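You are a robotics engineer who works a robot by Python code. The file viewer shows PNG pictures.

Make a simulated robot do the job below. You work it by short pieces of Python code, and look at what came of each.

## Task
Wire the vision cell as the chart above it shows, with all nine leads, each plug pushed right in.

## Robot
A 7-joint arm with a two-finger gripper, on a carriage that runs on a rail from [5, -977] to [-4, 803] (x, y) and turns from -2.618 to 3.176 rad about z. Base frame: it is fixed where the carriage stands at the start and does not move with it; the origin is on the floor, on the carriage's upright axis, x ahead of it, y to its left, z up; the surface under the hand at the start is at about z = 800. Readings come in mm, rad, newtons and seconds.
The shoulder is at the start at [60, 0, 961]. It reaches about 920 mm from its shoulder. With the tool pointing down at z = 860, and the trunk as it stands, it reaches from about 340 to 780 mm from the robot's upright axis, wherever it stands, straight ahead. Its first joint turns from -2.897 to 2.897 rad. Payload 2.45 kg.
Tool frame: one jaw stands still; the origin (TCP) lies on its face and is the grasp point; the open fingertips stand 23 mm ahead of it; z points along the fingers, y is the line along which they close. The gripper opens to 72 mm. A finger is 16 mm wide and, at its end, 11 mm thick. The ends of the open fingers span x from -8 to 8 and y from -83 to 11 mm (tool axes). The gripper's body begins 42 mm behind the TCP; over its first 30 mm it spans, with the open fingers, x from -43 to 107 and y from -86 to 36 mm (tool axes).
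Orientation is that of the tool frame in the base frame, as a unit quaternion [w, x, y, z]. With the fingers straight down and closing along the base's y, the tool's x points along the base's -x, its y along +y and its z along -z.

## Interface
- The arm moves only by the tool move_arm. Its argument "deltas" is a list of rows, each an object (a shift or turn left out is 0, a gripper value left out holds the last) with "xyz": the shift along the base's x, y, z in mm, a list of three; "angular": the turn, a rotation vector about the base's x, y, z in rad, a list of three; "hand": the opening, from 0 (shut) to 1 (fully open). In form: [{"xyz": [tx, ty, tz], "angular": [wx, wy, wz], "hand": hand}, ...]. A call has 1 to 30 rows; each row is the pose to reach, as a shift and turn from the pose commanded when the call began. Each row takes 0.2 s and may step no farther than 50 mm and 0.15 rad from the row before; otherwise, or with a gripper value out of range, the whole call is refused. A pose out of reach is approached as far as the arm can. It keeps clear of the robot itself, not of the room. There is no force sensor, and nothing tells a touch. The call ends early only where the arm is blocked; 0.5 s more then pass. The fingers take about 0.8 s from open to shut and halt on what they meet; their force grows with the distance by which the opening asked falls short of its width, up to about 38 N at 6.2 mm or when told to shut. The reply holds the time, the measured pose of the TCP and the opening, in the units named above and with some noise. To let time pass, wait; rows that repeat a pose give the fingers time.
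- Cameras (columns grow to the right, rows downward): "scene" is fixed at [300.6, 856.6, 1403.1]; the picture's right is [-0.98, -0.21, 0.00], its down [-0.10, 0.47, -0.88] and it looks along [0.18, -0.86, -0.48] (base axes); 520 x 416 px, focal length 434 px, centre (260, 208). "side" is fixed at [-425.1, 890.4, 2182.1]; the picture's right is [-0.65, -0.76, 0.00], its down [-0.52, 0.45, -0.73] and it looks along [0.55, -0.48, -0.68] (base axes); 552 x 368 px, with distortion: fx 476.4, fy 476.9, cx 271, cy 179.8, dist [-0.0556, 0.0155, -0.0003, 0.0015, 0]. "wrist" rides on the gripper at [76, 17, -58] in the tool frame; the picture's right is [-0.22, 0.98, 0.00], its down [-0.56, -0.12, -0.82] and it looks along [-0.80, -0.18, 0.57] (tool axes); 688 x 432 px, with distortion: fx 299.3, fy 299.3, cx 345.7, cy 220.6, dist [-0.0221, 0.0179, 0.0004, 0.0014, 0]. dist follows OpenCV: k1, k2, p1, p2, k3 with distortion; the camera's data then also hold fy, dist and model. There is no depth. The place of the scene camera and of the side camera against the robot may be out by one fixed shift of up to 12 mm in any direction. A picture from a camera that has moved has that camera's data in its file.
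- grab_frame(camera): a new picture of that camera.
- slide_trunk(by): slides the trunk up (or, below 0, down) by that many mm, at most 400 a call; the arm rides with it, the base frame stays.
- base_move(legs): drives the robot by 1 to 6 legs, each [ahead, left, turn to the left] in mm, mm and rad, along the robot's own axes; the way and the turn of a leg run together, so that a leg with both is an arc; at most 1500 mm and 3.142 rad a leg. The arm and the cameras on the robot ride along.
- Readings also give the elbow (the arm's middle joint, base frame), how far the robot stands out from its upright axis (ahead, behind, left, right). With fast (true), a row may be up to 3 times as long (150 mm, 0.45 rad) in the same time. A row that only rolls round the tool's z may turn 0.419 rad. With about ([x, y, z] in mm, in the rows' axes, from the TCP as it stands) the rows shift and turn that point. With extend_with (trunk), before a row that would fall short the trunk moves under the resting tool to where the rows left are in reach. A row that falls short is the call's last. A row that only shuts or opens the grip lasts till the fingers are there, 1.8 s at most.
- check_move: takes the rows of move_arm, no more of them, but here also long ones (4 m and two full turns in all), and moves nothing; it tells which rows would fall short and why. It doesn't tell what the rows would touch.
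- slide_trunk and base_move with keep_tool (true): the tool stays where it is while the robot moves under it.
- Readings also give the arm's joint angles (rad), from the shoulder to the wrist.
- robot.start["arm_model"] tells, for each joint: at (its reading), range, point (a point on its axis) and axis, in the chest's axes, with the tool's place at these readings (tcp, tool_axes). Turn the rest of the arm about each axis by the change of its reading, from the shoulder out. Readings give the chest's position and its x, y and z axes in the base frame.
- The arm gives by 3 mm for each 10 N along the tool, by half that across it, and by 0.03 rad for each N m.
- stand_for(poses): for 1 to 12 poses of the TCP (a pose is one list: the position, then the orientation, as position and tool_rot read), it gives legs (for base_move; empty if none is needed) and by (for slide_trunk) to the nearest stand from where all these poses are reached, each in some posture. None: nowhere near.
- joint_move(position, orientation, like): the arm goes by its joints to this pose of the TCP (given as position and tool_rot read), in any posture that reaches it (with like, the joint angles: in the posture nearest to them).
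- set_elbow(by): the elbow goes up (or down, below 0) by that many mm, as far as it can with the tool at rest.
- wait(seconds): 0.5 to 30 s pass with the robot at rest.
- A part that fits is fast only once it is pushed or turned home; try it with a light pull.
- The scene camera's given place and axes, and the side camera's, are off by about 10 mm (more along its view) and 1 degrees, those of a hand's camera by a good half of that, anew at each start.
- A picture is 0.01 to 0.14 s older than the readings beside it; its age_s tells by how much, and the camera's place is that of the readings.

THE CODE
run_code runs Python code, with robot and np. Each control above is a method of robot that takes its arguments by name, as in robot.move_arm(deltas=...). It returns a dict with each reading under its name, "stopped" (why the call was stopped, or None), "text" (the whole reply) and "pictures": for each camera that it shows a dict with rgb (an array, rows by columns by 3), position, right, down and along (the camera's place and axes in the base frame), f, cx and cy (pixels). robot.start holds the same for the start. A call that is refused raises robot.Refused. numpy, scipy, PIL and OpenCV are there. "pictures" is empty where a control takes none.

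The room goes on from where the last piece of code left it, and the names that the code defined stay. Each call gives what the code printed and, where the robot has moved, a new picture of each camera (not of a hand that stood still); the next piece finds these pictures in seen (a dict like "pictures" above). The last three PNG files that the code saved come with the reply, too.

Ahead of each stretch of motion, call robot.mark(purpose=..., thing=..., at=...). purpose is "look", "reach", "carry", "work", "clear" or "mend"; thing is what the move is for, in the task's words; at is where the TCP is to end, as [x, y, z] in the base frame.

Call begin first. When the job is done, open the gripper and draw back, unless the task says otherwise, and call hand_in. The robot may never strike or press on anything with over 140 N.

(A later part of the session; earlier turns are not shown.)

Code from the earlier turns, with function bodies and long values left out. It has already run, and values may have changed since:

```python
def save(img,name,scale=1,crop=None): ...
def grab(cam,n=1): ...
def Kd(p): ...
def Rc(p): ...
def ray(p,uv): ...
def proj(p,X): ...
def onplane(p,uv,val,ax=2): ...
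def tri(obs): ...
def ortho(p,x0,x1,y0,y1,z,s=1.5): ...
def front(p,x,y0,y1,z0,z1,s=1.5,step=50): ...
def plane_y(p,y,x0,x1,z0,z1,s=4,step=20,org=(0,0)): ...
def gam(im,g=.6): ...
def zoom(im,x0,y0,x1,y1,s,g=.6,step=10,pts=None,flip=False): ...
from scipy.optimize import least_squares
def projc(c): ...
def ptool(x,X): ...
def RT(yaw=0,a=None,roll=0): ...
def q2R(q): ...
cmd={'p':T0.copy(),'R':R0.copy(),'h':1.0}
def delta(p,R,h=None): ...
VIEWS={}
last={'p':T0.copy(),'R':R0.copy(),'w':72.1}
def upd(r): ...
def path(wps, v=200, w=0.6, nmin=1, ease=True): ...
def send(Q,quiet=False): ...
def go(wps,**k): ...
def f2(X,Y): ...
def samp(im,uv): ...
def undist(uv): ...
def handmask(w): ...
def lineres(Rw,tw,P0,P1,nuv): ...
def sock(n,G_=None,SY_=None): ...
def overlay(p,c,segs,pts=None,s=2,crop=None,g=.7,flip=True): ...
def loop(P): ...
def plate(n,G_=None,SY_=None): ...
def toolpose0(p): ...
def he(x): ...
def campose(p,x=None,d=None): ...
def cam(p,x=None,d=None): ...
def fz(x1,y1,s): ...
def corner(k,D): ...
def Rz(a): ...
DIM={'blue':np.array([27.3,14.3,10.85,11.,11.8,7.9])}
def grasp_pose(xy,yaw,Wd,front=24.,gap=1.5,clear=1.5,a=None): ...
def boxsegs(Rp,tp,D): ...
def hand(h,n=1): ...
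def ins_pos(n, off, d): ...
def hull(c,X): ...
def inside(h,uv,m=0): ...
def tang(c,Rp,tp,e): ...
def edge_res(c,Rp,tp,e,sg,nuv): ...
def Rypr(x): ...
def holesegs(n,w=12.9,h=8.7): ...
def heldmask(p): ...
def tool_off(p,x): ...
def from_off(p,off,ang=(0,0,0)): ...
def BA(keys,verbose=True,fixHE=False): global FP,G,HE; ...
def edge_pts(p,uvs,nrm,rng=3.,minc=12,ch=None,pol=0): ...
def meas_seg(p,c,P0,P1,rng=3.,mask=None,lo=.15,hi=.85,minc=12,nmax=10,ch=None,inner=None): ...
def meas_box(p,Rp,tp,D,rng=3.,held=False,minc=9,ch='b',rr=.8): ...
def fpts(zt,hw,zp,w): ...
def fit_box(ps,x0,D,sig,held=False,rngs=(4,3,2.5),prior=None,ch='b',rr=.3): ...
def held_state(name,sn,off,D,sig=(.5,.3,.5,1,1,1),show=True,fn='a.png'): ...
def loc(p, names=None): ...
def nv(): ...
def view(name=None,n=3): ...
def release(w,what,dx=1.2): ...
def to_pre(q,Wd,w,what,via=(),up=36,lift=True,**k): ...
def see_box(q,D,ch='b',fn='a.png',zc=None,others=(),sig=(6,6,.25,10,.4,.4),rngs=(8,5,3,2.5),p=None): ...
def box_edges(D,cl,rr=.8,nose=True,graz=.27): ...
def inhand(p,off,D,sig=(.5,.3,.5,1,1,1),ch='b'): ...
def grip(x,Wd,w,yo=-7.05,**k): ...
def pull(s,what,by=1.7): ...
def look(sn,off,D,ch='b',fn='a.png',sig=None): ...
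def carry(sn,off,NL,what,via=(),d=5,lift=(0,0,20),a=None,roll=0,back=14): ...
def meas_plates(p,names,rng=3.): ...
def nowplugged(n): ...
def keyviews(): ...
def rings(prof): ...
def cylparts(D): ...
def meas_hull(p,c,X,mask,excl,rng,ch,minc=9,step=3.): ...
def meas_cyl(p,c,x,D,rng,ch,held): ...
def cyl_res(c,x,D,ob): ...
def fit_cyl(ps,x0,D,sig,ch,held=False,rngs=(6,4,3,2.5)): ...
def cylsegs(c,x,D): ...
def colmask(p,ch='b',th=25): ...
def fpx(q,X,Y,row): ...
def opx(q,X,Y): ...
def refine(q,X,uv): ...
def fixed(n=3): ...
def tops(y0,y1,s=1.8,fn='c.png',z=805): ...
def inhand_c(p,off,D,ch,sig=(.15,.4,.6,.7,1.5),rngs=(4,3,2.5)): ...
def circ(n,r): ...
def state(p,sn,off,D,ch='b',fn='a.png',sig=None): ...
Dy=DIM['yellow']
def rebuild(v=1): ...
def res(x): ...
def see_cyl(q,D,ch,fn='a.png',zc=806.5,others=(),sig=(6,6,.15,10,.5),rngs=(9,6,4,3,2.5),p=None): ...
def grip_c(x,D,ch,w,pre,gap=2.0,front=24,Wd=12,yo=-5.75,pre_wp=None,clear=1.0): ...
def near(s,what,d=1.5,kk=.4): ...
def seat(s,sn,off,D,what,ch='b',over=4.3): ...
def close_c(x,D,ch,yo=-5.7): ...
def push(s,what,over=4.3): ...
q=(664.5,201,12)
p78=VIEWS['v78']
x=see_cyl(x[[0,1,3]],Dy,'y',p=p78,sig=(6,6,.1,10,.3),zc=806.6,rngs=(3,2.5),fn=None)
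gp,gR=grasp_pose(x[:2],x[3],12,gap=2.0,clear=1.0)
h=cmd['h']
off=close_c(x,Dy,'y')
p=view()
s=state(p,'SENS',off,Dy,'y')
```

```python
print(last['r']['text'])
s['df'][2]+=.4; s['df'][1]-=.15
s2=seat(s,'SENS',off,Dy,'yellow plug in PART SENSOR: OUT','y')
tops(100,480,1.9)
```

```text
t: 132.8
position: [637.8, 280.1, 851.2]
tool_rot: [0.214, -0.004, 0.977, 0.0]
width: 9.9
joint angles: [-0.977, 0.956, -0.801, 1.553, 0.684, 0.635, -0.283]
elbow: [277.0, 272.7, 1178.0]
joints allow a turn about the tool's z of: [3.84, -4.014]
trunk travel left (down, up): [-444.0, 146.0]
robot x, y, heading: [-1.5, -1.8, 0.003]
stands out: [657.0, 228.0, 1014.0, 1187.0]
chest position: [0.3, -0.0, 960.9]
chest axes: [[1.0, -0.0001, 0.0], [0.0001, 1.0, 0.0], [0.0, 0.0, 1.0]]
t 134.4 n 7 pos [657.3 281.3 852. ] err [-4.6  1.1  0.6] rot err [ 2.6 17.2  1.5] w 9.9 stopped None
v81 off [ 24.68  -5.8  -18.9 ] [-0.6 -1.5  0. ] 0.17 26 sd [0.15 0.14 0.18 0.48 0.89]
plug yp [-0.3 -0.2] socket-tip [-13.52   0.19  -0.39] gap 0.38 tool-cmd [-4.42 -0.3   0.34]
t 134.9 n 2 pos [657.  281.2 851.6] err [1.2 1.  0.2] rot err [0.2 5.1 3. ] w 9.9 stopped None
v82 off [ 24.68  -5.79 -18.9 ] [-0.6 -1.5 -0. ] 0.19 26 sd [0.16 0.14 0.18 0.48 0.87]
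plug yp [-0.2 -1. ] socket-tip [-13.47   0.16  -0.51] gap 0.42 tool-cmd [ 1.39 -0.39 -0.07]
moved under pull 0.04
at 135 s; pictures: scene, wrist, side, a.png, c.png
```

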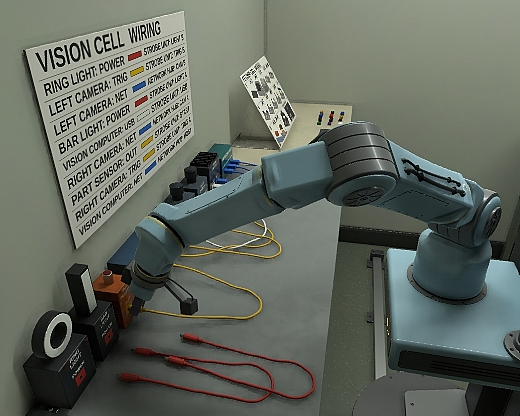

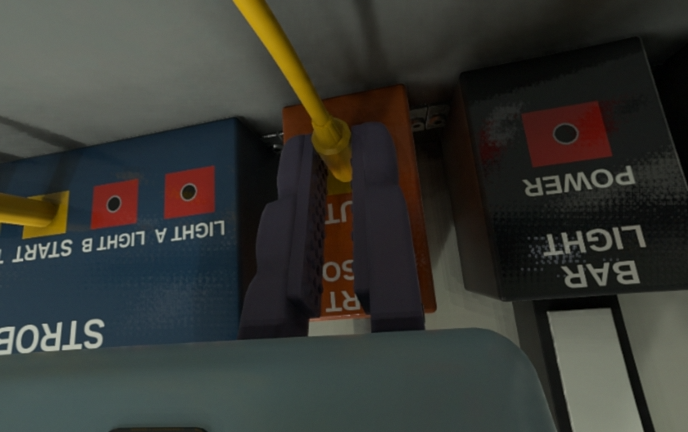

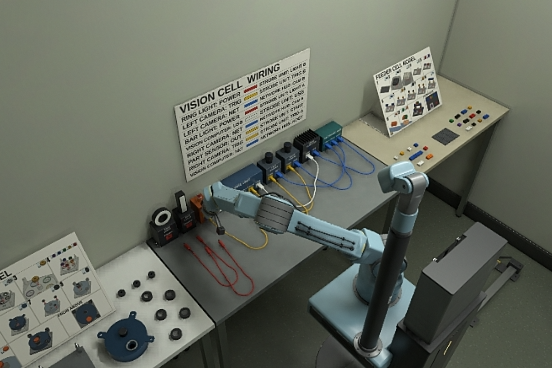

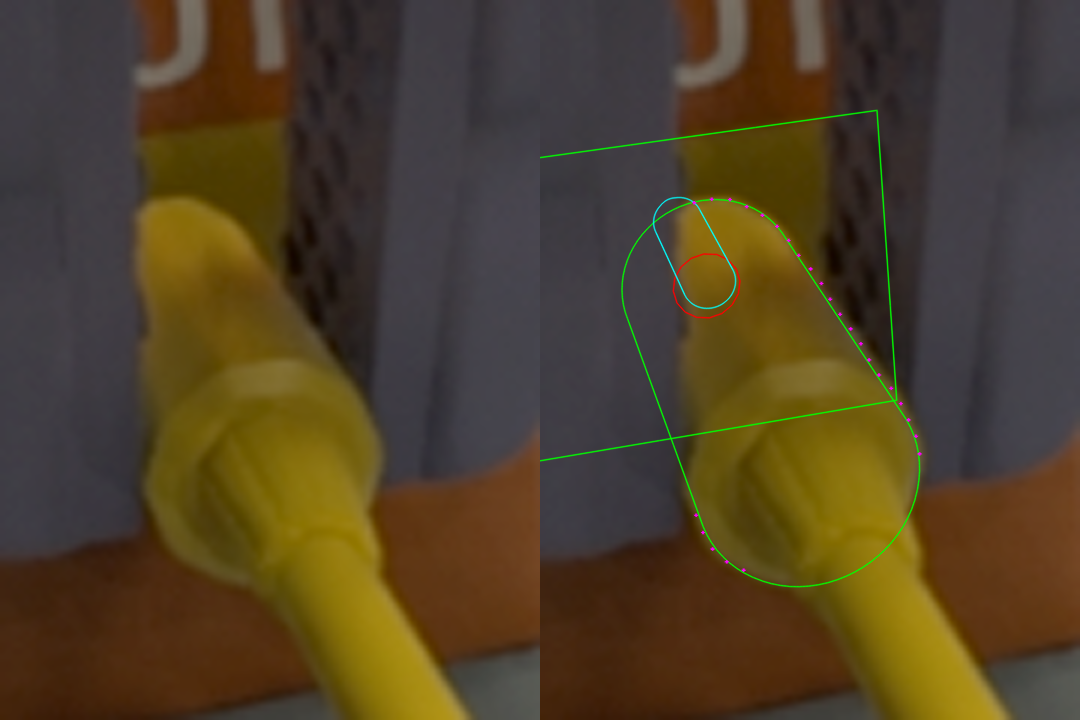

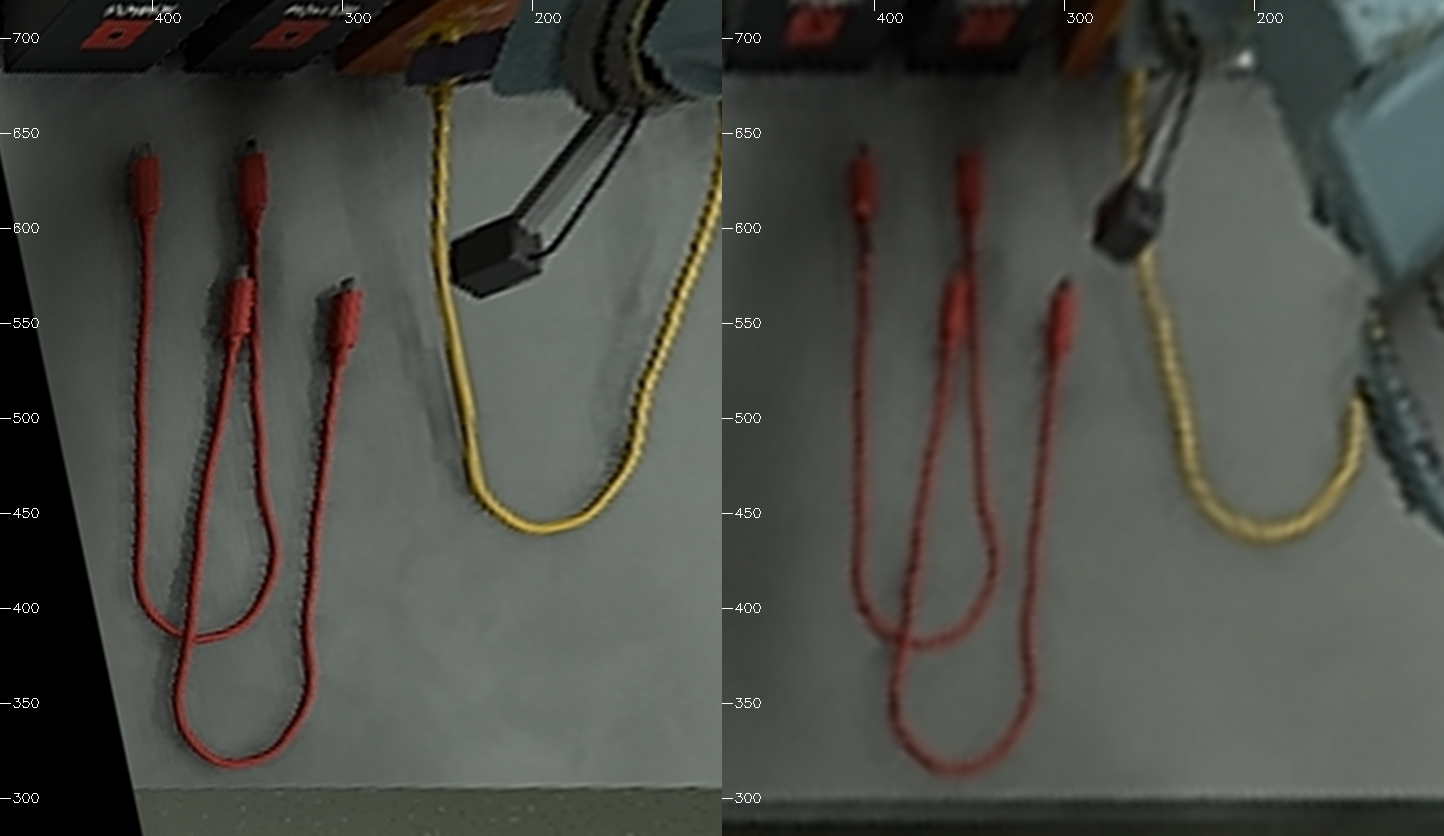

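```python
nowplugged('SENS')
release(17,'yellow plug in PART SENSOR: OUT')
q=(637.5,348.5,1)
r=to_pre(q,12,19,'first red lead, right plug (STROBE UNIT: LIGHT B)',via=[(np.array([618,320,874]),RT(1),None)])
p=view(); loc(p); pR=p; rebuild()
save(zoom(p['rgb'],280,10,520,150,6,.6,flip=True),'a.png')
save(zoom(VIEWS['v73']['rgb'],455,70,625,195,8,.6,flip=True),'b.png')
```

```text
t 138.0 n 6 pos [598.6 357.7 859.3] err [0.4 2.4 0.6] rot err [ 1.1 -1.2  5.3] w 19.2 stopped None
HE [-0.0014  0.0055 -0.0038 -9.908  -6.1463  3.1572] FP [-30.97   7.46  22.75  73.03]
{'x0': (683.8439, 0.1104), 'sl': (-0.0055, 0.0003), 'z0': (831.8972, 0.0814), 'S': (23.9811, 0.022), 'Sz': (20.0158, 0.022), 'zs': (0.0003, 0.0002), 'br': (-0.2916, 0.0228), 'by': (-0.0834, 0.0185), 'bw': (-0.0673, 0.0212), 'bb': (-0.0777, 0.0184)}
{'RING': 438.15, 'BAR': 350.4, 'SENS': 274.61, 'LIGHTA': 205.87, 'LIGHTB': 167.95, 'START': 130.06, 'TRIGA': 92.11, 'TRIGB': 54.19, 'SUSB': 16.18, 'LTRIG': -48.85, 'LNET': -86.84, 'RTRIG': -150.89, 'RNET': -188.92, 'PCUSB': -262.03, 'PCNET': -300.08, 'CAMA': -376.2, 'CAMB': -414.3, 'HOST': -452.31}
v83 162 med 0.06 d [ 0.25  0.22 -1.25 -0.12 -1.09  0.12]
at 138 s; pictures: scene, wrist, side, a.png, b.png
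```

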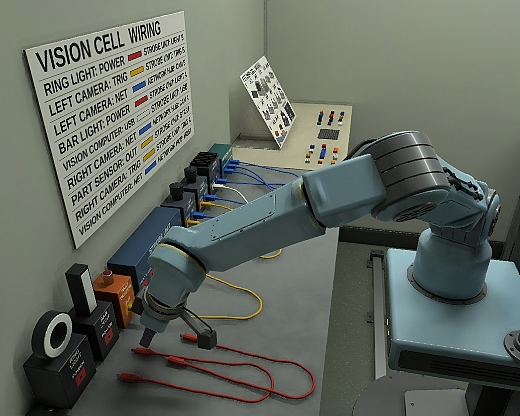

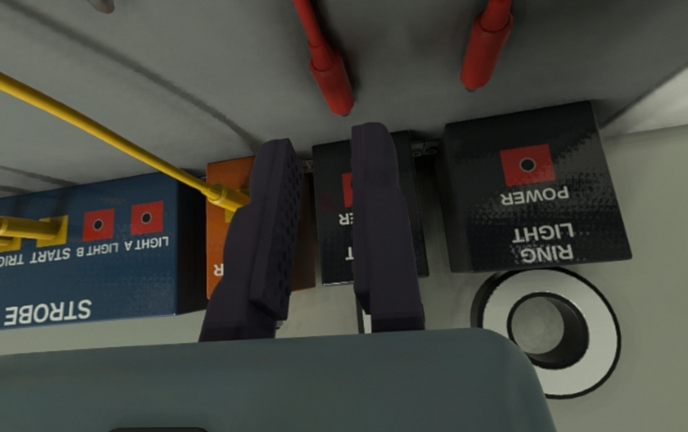

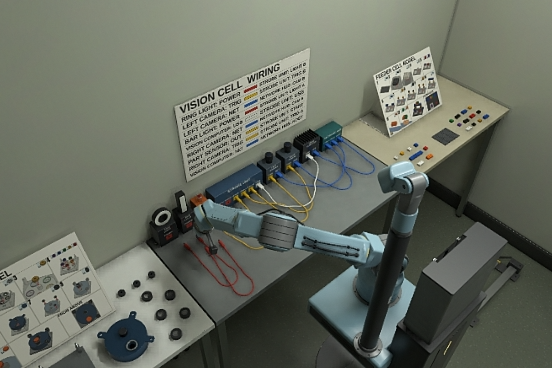

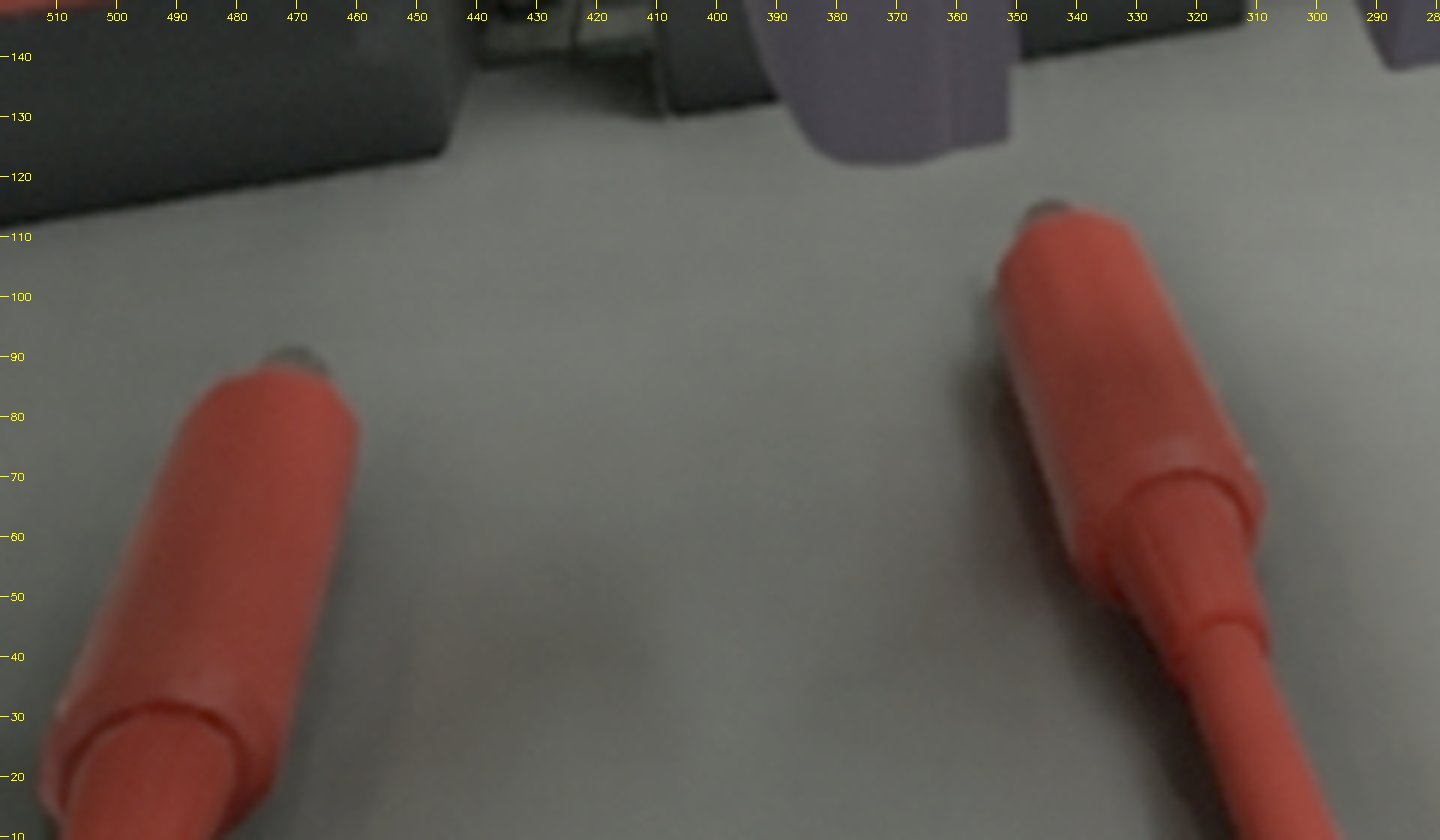

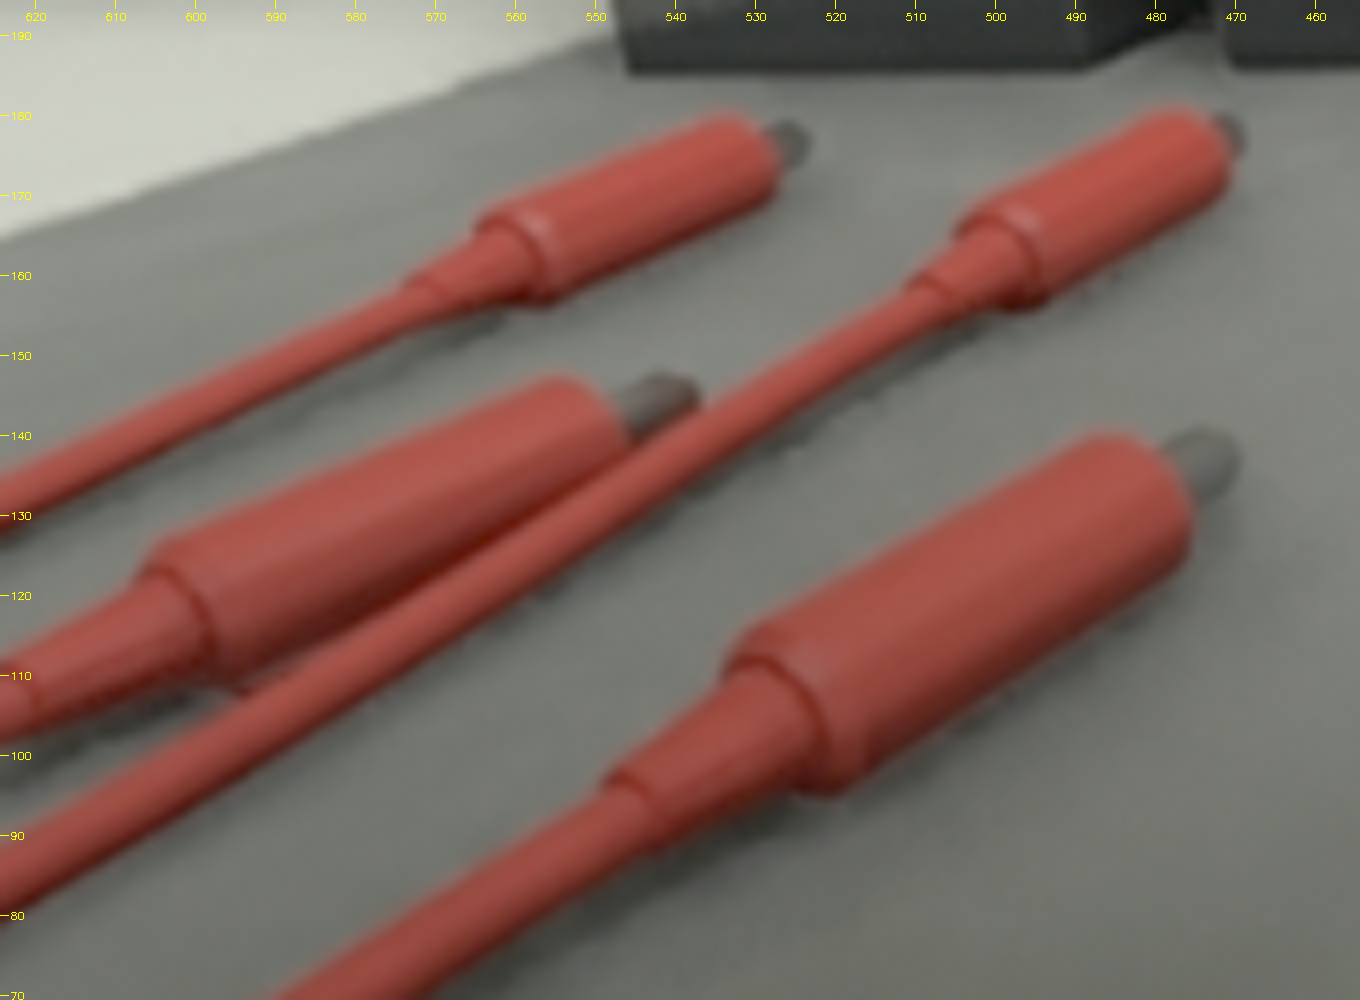

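```python
print(last['r']['elbow'],last['r']['joint angles'])
Dr=np.array([28,5.6,9,2.6,.3,1.2]); p73=VIEWS['v73']
sets={'R1R':([pR,p73],np.array([637,348.5,806.4,0,0.])),'R1L':([pR,p73],np.array([635,405,806.4,0,0.])),'R2R':([p73],np.array([565,299,806.4,-8,0.]))}
Xs={}
for k,(vs,x0) in sets.items():
    x1=fit_cyl(vs[:1],x0,Dr,(6,6,.2,8,.3),'r',rngs=(9,6,4))[0]
    Xs[k]=fit_cyl(vs,x1,Dr,(6,6,.3,8,.3),'r',rngs=(4,3))[0][:5]; print(k,Xs[k].round(2))
for it in range(3):
    OO={k:[(cam(v),meas_cyl(v,cam(v),Xs[k],Dr,3.5 if it<2 else 2.5,'r',False)) for v in sets[k][0]] for k in sets}
    def res(z):
        out=[]
        for i,k in enumerate(sets):
            x=np.r_[z[7+3*i:9+3*i],z[6],z[9+3*i],0]
            out+=[cyl_res(c,x,z[:6],ob)/.4 for c,ob in OO[k]]
        return np.concatenate(out+[[(z[4]-.3)/.1,(z[5]-1.2)/.5]])
    s_=least_squares(res,np.r_[Dr,806.4,np.concatenate([Xs[k][[0,1,3]] for k in sets])],loss='soft_l1'); z=s_.x; Dr=z[:6]
    for i,k in enumerate(sets): Xs[k]=np.r_[z[7+3*i:9+3*i],z[6],z[9+3*i],0]
    print(z.round(2),np.median(abs(s_.fun))*.4)
c=cam(pR); save(overlay(pR,c,cylsegs(c,Xs['R1R'],Dr)+cylsegs(c,Xs['R1L'],Dr),np.concatenate([o[0] for k in('R1R','R1L') for o in OO[k][0][1]]),s=5,crop=(290,0,520,130)),'a.png')
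c=cam(p73); save(overlay(p73,c,sum([cylsegs(c,Xs[k],Dr) for k in Xs],[]),np.concatenate([o[0] for k in Xs for o in OO[k][-1][1]]),s=7,crop=(455,80,600,195)),'b.png')
```

```text
[230.3, 308.0, 1163.5] [-1.15, 0.984, -0.878, 1.515, 0.625, 0.71, -0.126]
R1R [634.16 348.75 806.46   2.01   0.64]
R1L [632.39 404.4  806.41   2.57   1.87]
R2R [563.75 299.23 806.07  -8.55   0.  ]
[ 26.97   5.72   8.95   2.77   0.27   1.75 806.35 634.24 348.67   1.73 632.41 404.45   1.82 562.99 298.54  -8.71] 0.15848056688366796
[ 26.87   5.7    8.91   2.77   0.28   1.73 806.54 633.98 348.79   2.23 632.15 404.34   1.68 562.67 298.27  -8.69] 0.15668030586023463
[ 26.67   5.72   8.97   2.78   0.28   1.8  806.56 633.93 348.73   1.9  632.09 404.35   1.75 562.58 298.22  -8.72] 0.15092467762337947
at 138 s; pictures: a.png, b.png
```

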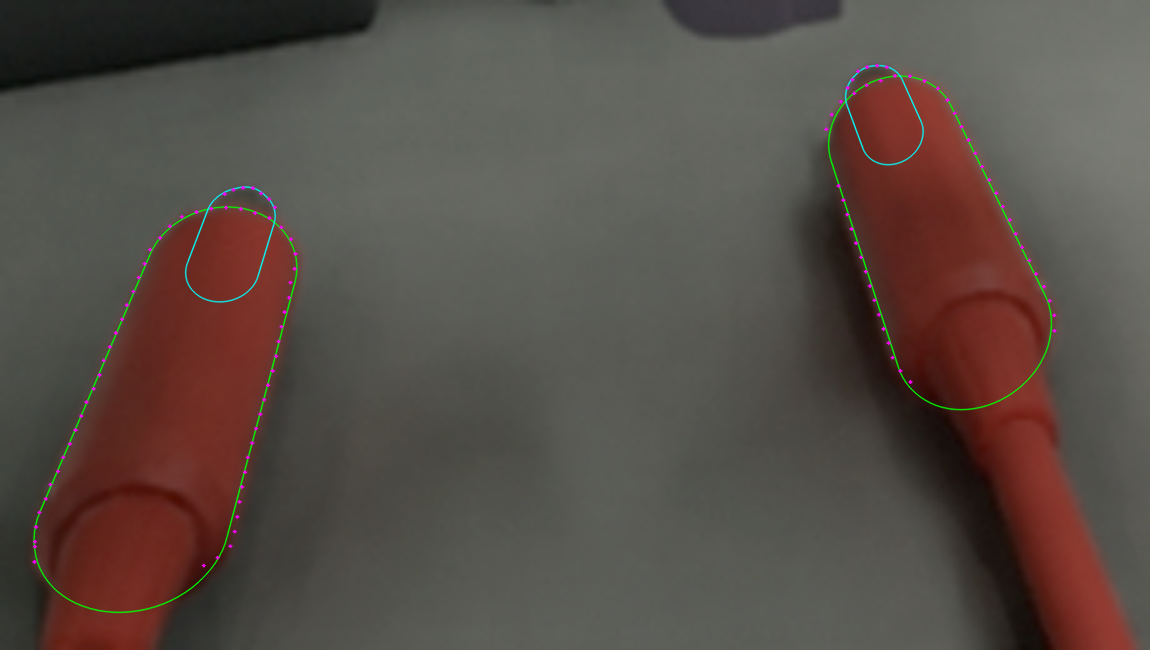

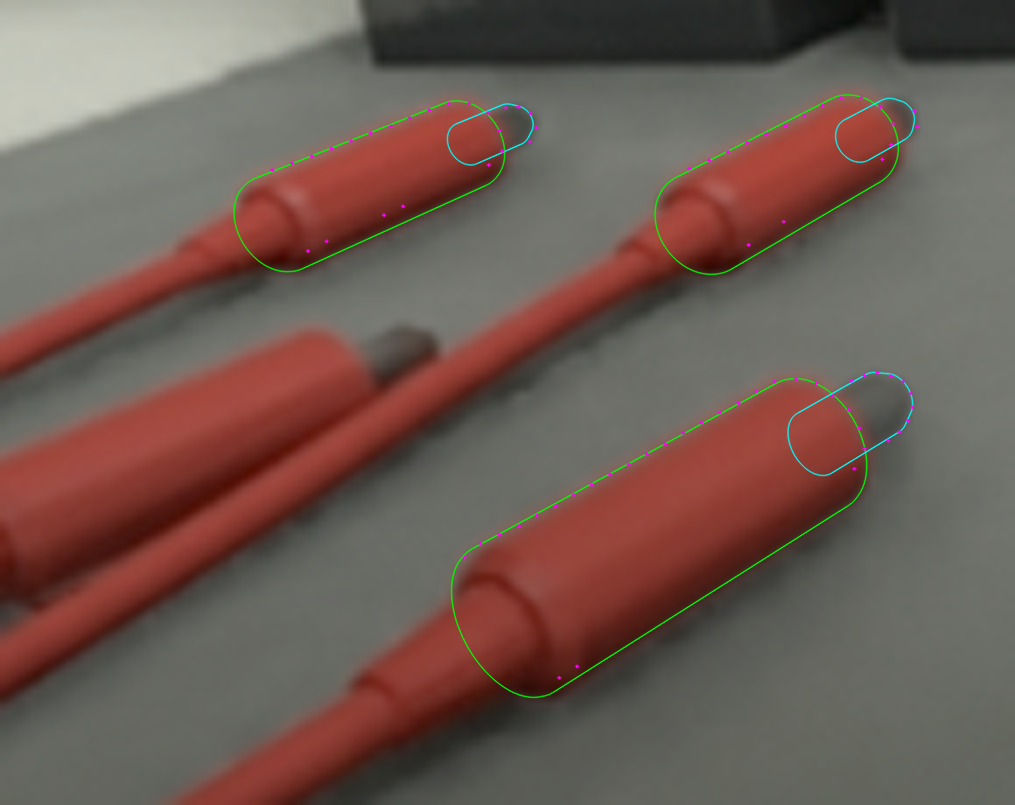

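```python
Dr=np.array([27.2,5.68,9.,2.77,.3,1.8]); DIM['red']=Dr
x=np.r_[Xs['R1R'],0]
gp,gR=grasp_pose(x[:2],x[3],12,gap=2.2,clear=1.0); h=cmd['h']
go([(gp-gR[:,2]*12,gR,h),(gp,gR,h)],v=90)
off=close_c(x,Dr,'r')
via=[(np.array([600,300,890]),RT(0),None),(np.array([595,205,882]),RT(0),None),(np.array([615,175,860]),RT(.3),None)]
r=carry('LIGHTB',off,9,'first red lead, right plug to STROBE UNIT: LIGHT B',lift=(-2,-2,34),via=via,back=14)
p=view(); heldmask(p); loc(p)
s=state(p,'LIGHTB',off,Dr,'r')
tops(100,480,1.9)
```

```text
t 139.0 n 4 pos [609.7 356.1 825.9] err [ 0.  -0.   0.4] rot err [ 1.7  0.8 -4. ] w 19.2 stopped None
t 139.8 n 1 pos [609.4 356.2 825.8] err [-0.3  0.1  0.3] rot err [ 2.4 -1.2  2.3] w 9.9 stopped None
dead reckoning [ 23.8   -7.49 -19.94]
v84 off [ 23.81  -5.56 -19.49] [-0.4 -0.4 -0.1] 0.24 26 sd [0.15 0.25 0.18 0.61 0.74]
t 142.3 n 10 pos [643.7 175.3 850.5] err [-1.4  1.6 -0.9] rot err [ 2.  -3.2 -4.8] w 9.9 stopped None
v85 off [ 23.78  -5.79 -19.71] [-0.6 -1.2 -0.2] 0.12 26 sd [0.15 0.14 0.18 0.41 0.81]
plug yp [-0.5 -1.2] socket-tip [ 5.97 -0.31  0.01] gap 14.97 tool-cmd [-0.97  0.33  0.02]
at 143 s; pictures: scene, wrist, side, a.png, c.png
```

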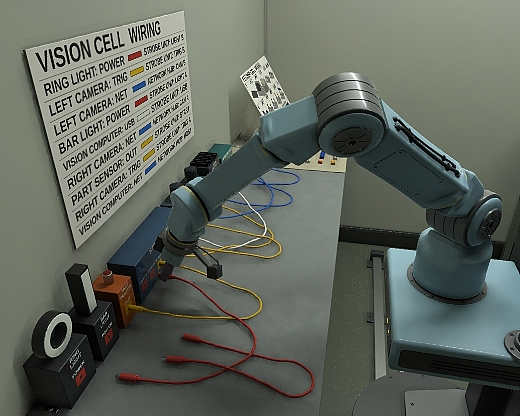

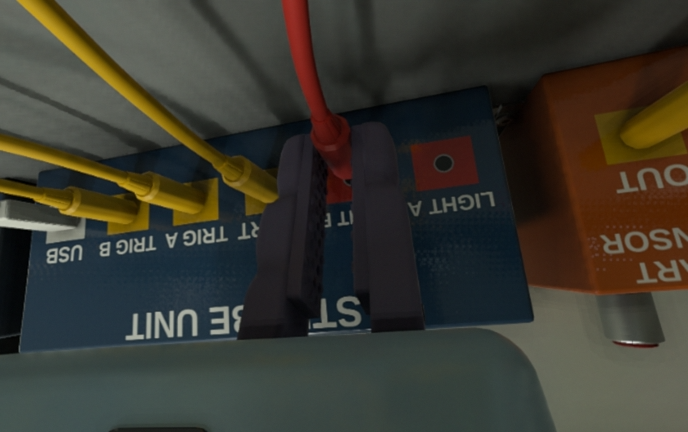

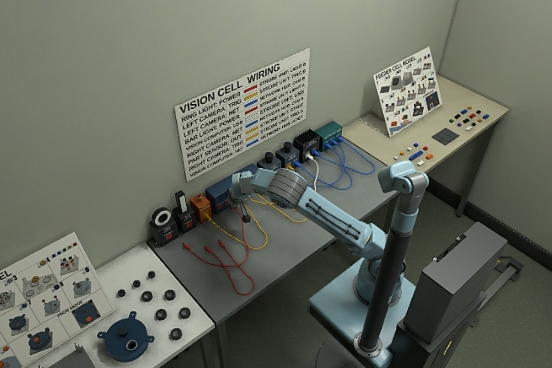

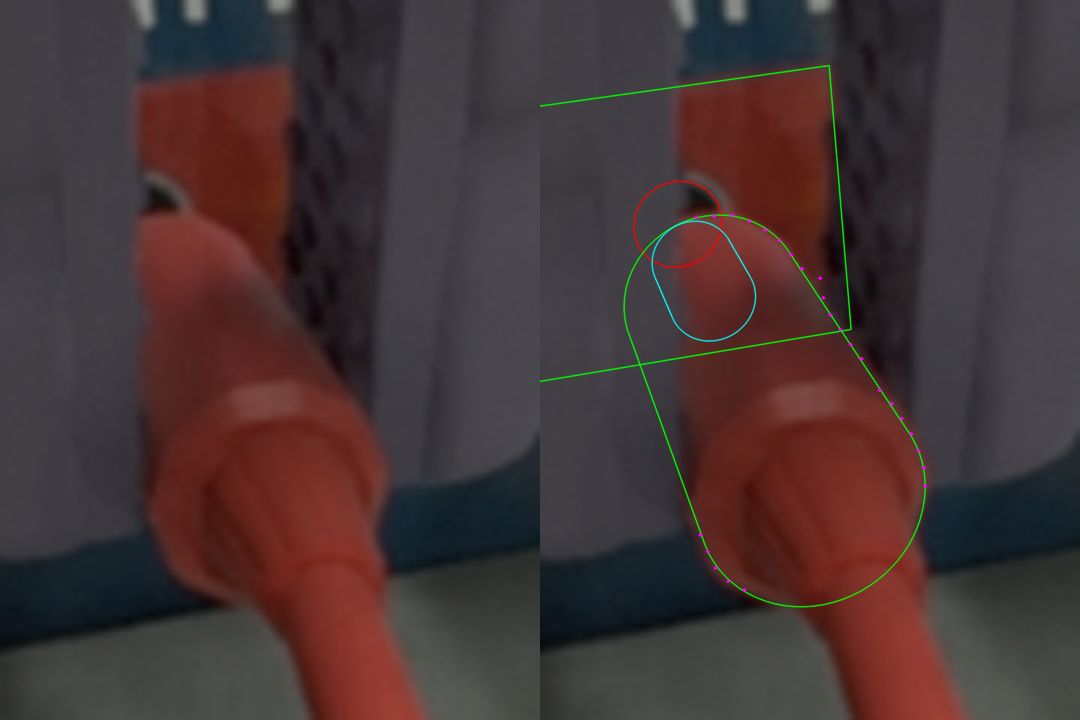

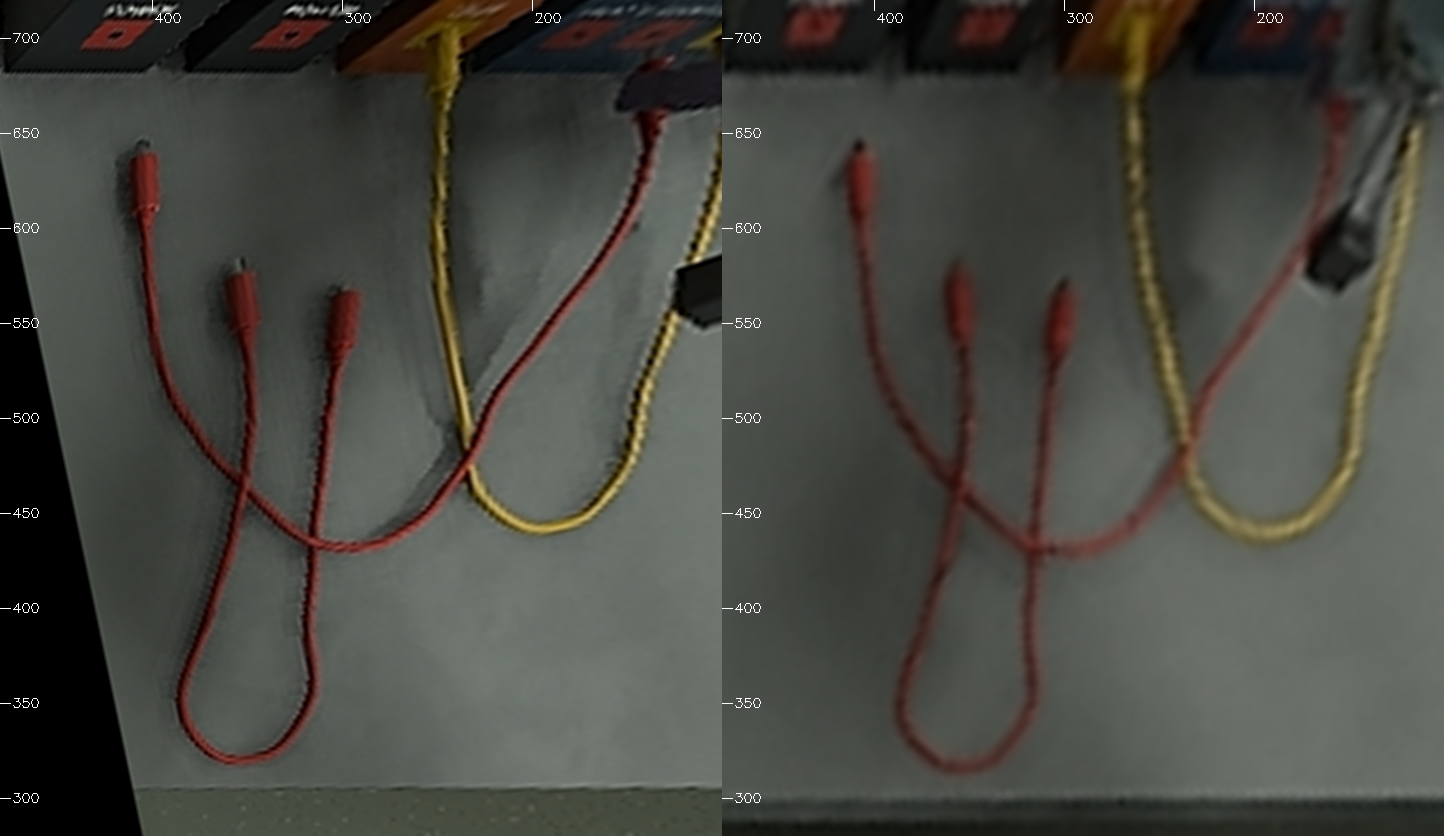

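```python
s['df'][2]+=.3; s['df'][1]-=.15
s2=seat(s,'LIGHTB',off,Dr,'red plug in STROBE UNIT: LIGHT B','r')
```

```text
t 144.7 n 7 pos [657.5 173.8 850.8] err [-5.9  0.3 -1. ] rot err [ 2.8  7.  -8.7] w 9.9 stopped None
v86 off [ 23.79  -5.66 -19.57] [-0.4 -1.5 -0.2] 0.15 27 sd [0.15 0.13 0.17 0.39 0.78]
plug yp [-0.5 -1.1] socket-tip [-8.25  0.05 -0.51] gap 0.75 tool-cmd [-4.88  0.06  0.3 ]
t 145.3 n 2 pos [657.2 173.7 850.5] err [ 0.4  0.2 -1.3] rot err [ 3.5 -1.2 -2.4] w 9.9 stopped None
v87 off [ 23.78  -5.62 -19.57] [-0.3 -1.4 -0.2] 0.08 27 sd [0.15 0.18 0.16 0.47 0.7 ]
plug yp [-0.1 -1.4] socket-tip [-8.2   0.01 -0.55] gap 0.8 tool-cmd [ 1.49 -0.1   0.12]
moved under pull 0.06
at 145 s; pictures: scene, wrist, side, a.png
```

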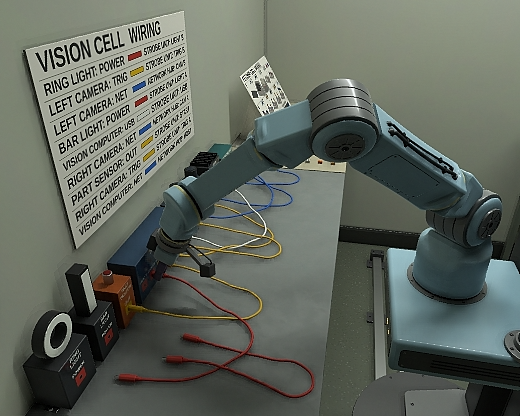

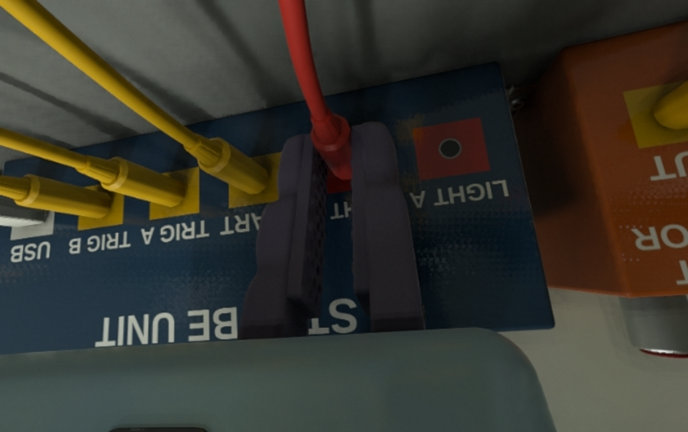

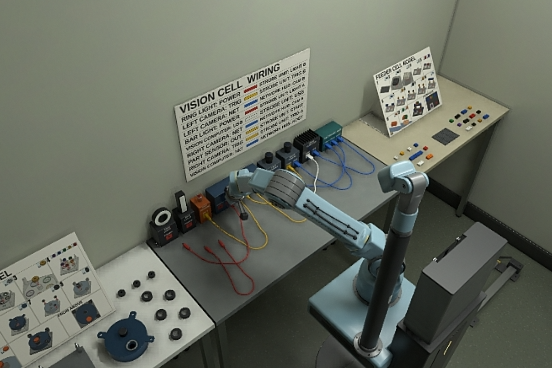

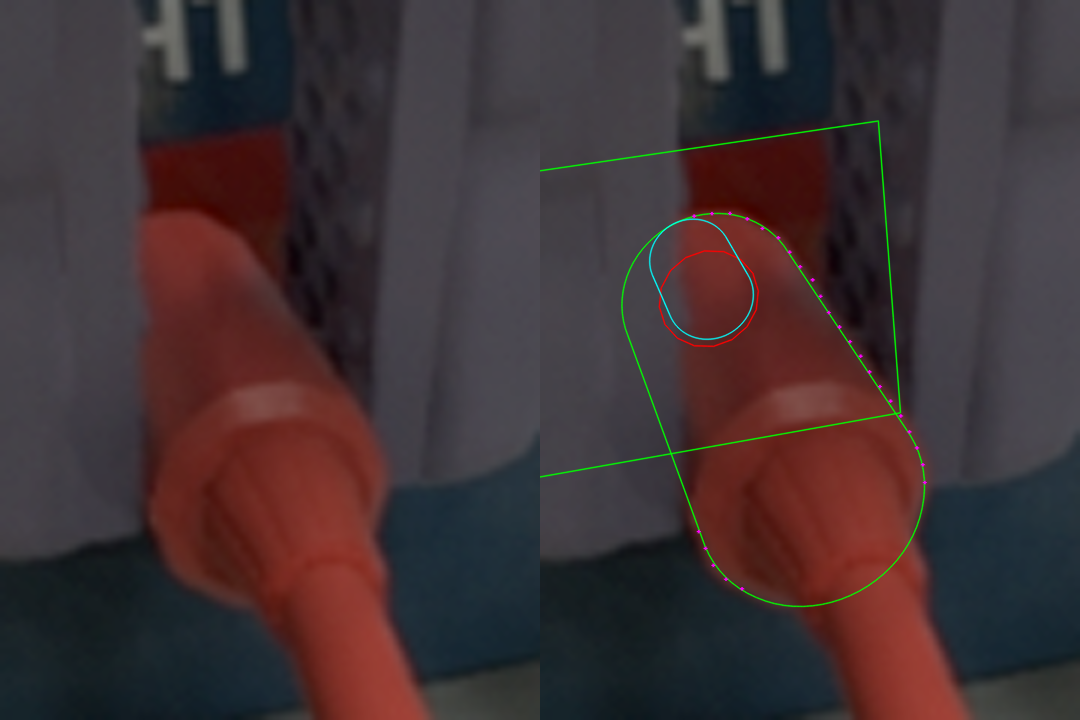

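```python
nowplugged('LIGHTB')
release(17,'red plug in STROBE UNIT: LIGHT B')
q=Xs['R2R'][[0,1,3]]
r=to_pre(q,12,17,'second red lead, right plug (STROBE UNIT: LIGHT A)',via=[(np.array([585,245,882]),RT(-4),None)])
x=see_cyl(q,Dr,'r',sig=(6,6,.1,10,.3),zc=806.55,rngs=(6,4,3,2.5))
```

```text
t 148.3 n 8 pos [525.  312.2 859.6] err [0.  0.6 0.9] rot err [ 0.  -4.5  2.5] w 17.3 stopped None
v88 plug [562.98 298.81 806.57  -6.3   -0.04   0.  ] sd [0.29 0.11 0.11 0.3  0.3 ] fit 0.2 44 d [-0.3  0.8  2.2 -0.1 -0.9 -0.2]
at 148 s; pictures: scene, wrist, side, a.png
```

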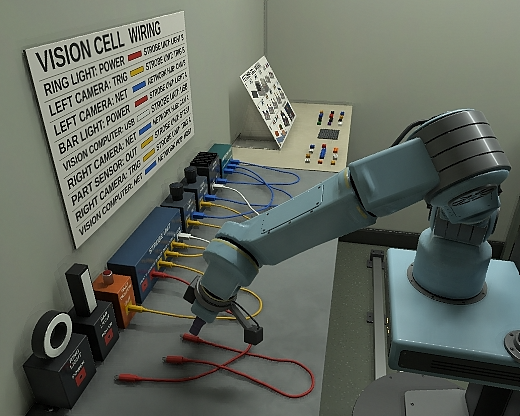

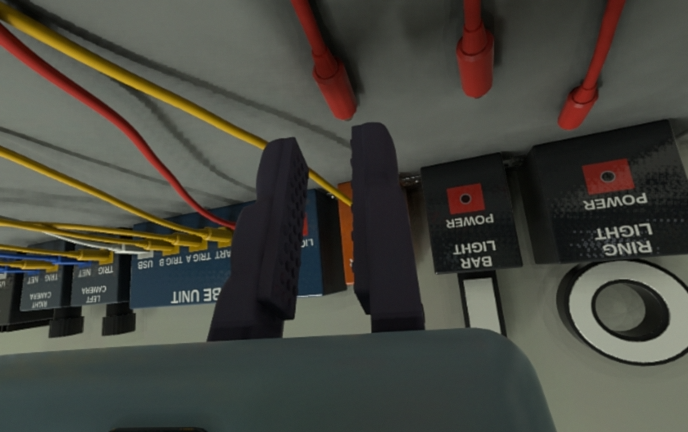

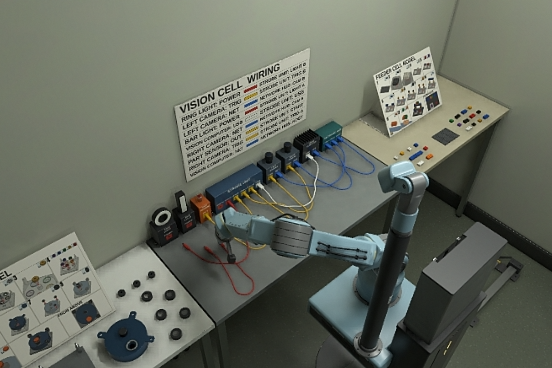

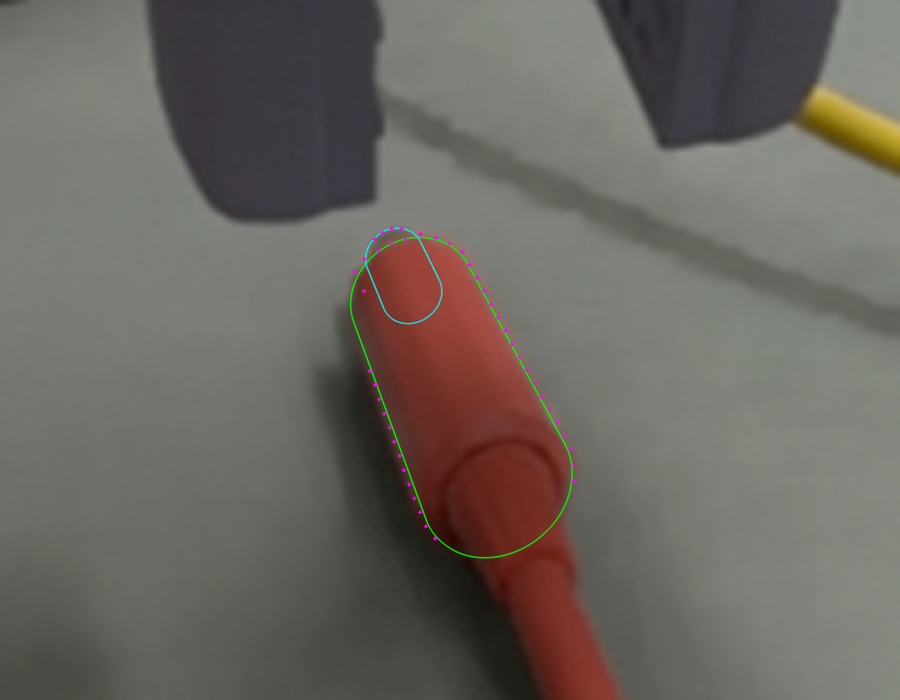

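```python
gp,gR=grasp_pose(x[:2],x[3],12,gap=2.2,clear=1.0); h=cmd['h']
go([(gp-gR[:,2]*12,gR,h),(gp,gR,h)],v=90)
off=close_c(x,Dr,'r')
via=[(np.array([570,265,876]),RT(-3),None),(np.array([610,217,866]),RT(0),None)]
r=carry('LIGHTA',off,9,'second red lead, right plug to STROBE UNIT: LIGHT A',lift=(3,-2,28),via=via,back=12)
p=view(); heldmask(p); loc(p)
s=state(p,'LIGHTA',off,Dr,'r')
```

```text
t 149.6 n 5 pos [540.3 311.8 827.2] err [0.3 2.2 1.7] rot err [-2.   0.4 -1.2] w 17.3 stopped None
t 150.4 n 1 pos [540.2 311.7 827.6] err [0.2 2.1 2.1] rot err [-0.   0.3 -0.7] w 9.9 stopped None
dead reckoning [ 23.92  -8.61 -19.92]
v89 off [ 23.92  -5.81 -19.78] [-0.6 -0.6  0.1] 0.24 25 sd [0.15 0.15 0.19 0.43 1.  ]
t 152.5 n 8 pos [646.1 212.8 852.9] err [1.3 1.2 1.2] rot err [0.7 0.7 1.1] w 9.9 stopped None
v90 off [ 23.9   -5.61 -20.07] [-0.1 -0.8  0. ] 0.22 27 sd [0.15 0.22 0.2  0.5  0.72]
plug yp [ 0.2 -0.8] socket-tip [ 3.25 -0.47 -1.16] gap 12.25 tool-cmd [1.75 0.21 1.33]
at 152 s; pictures: scene, wrist, side, a.png
```

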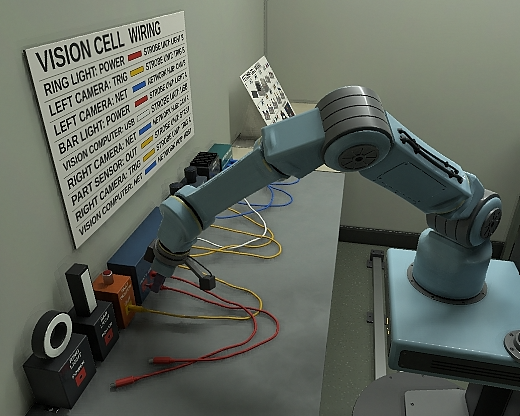

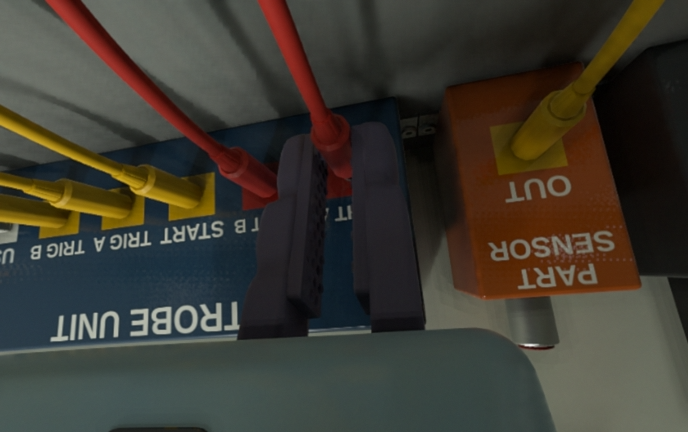

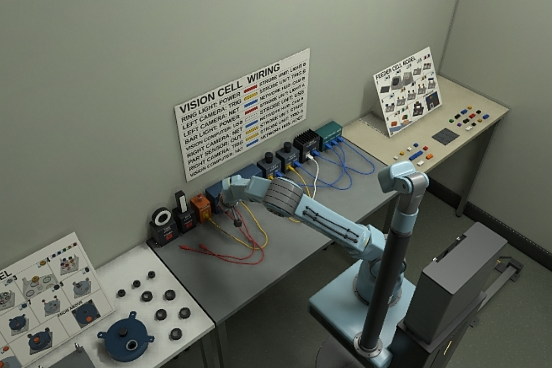

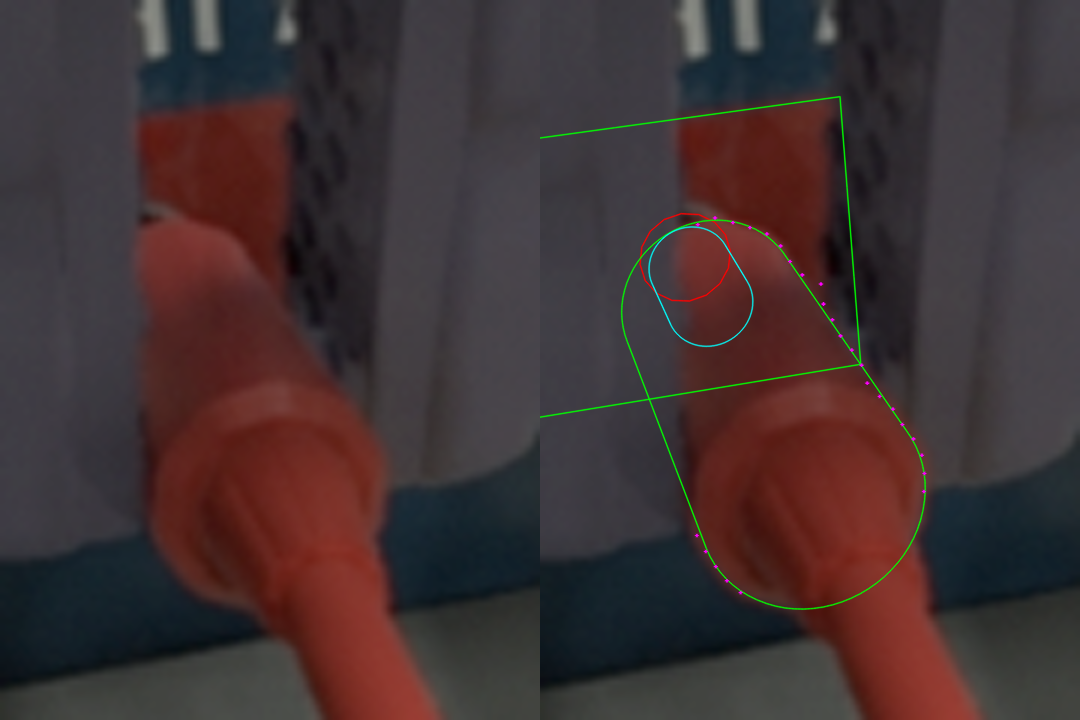

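```python
s['df'][2]+=.5; s['df'][1]-=.05
s2=seat(s,'LIGHTA',off,Dr,'red plug in STROBE UNIT: LIGHT A','r')
tops(130,480,2.0)
```

```text
t 154.0 n 7 pos [658.4 214.1 853.3] err [-4.7  2.8  1.8] rot err [-0.9  9.  -1.3] w 9.9 stopped None
v91 off [ 23.9   -5.58 -20.01] [-0.  -0.9  0.1] 0.19 27 sd [0.16 0.21 0.18 0.49 0.71]
plug yp [ 0.2 -0.5] socket-tip [-8.77 -0.14 -0.44] gap 0.23 tool-cmd [-4.38  0.23  1.01]
t 154.8 n 2 pos [658.2 214.  853.1] err [1.2 2.7 1.6] rot err [-1.7 -1.2  2.6] w 9.9 stopped None
v92 off [ 23.9   -5.64 -20.  ] [-0.2 -1.1  0.1] 0.14 27 sd [0.15 0.13 0.17 0.41 0.76]
plug yp [ 0.2 -1. ] socket-tip [-8.76 -0.06 -0.51] gap 0.24 tool-cmd [1.53 0.12 0.82]
moved under pull 0.01
at 155 s; pictures: scene, wrist, side, a.png, c.png
```

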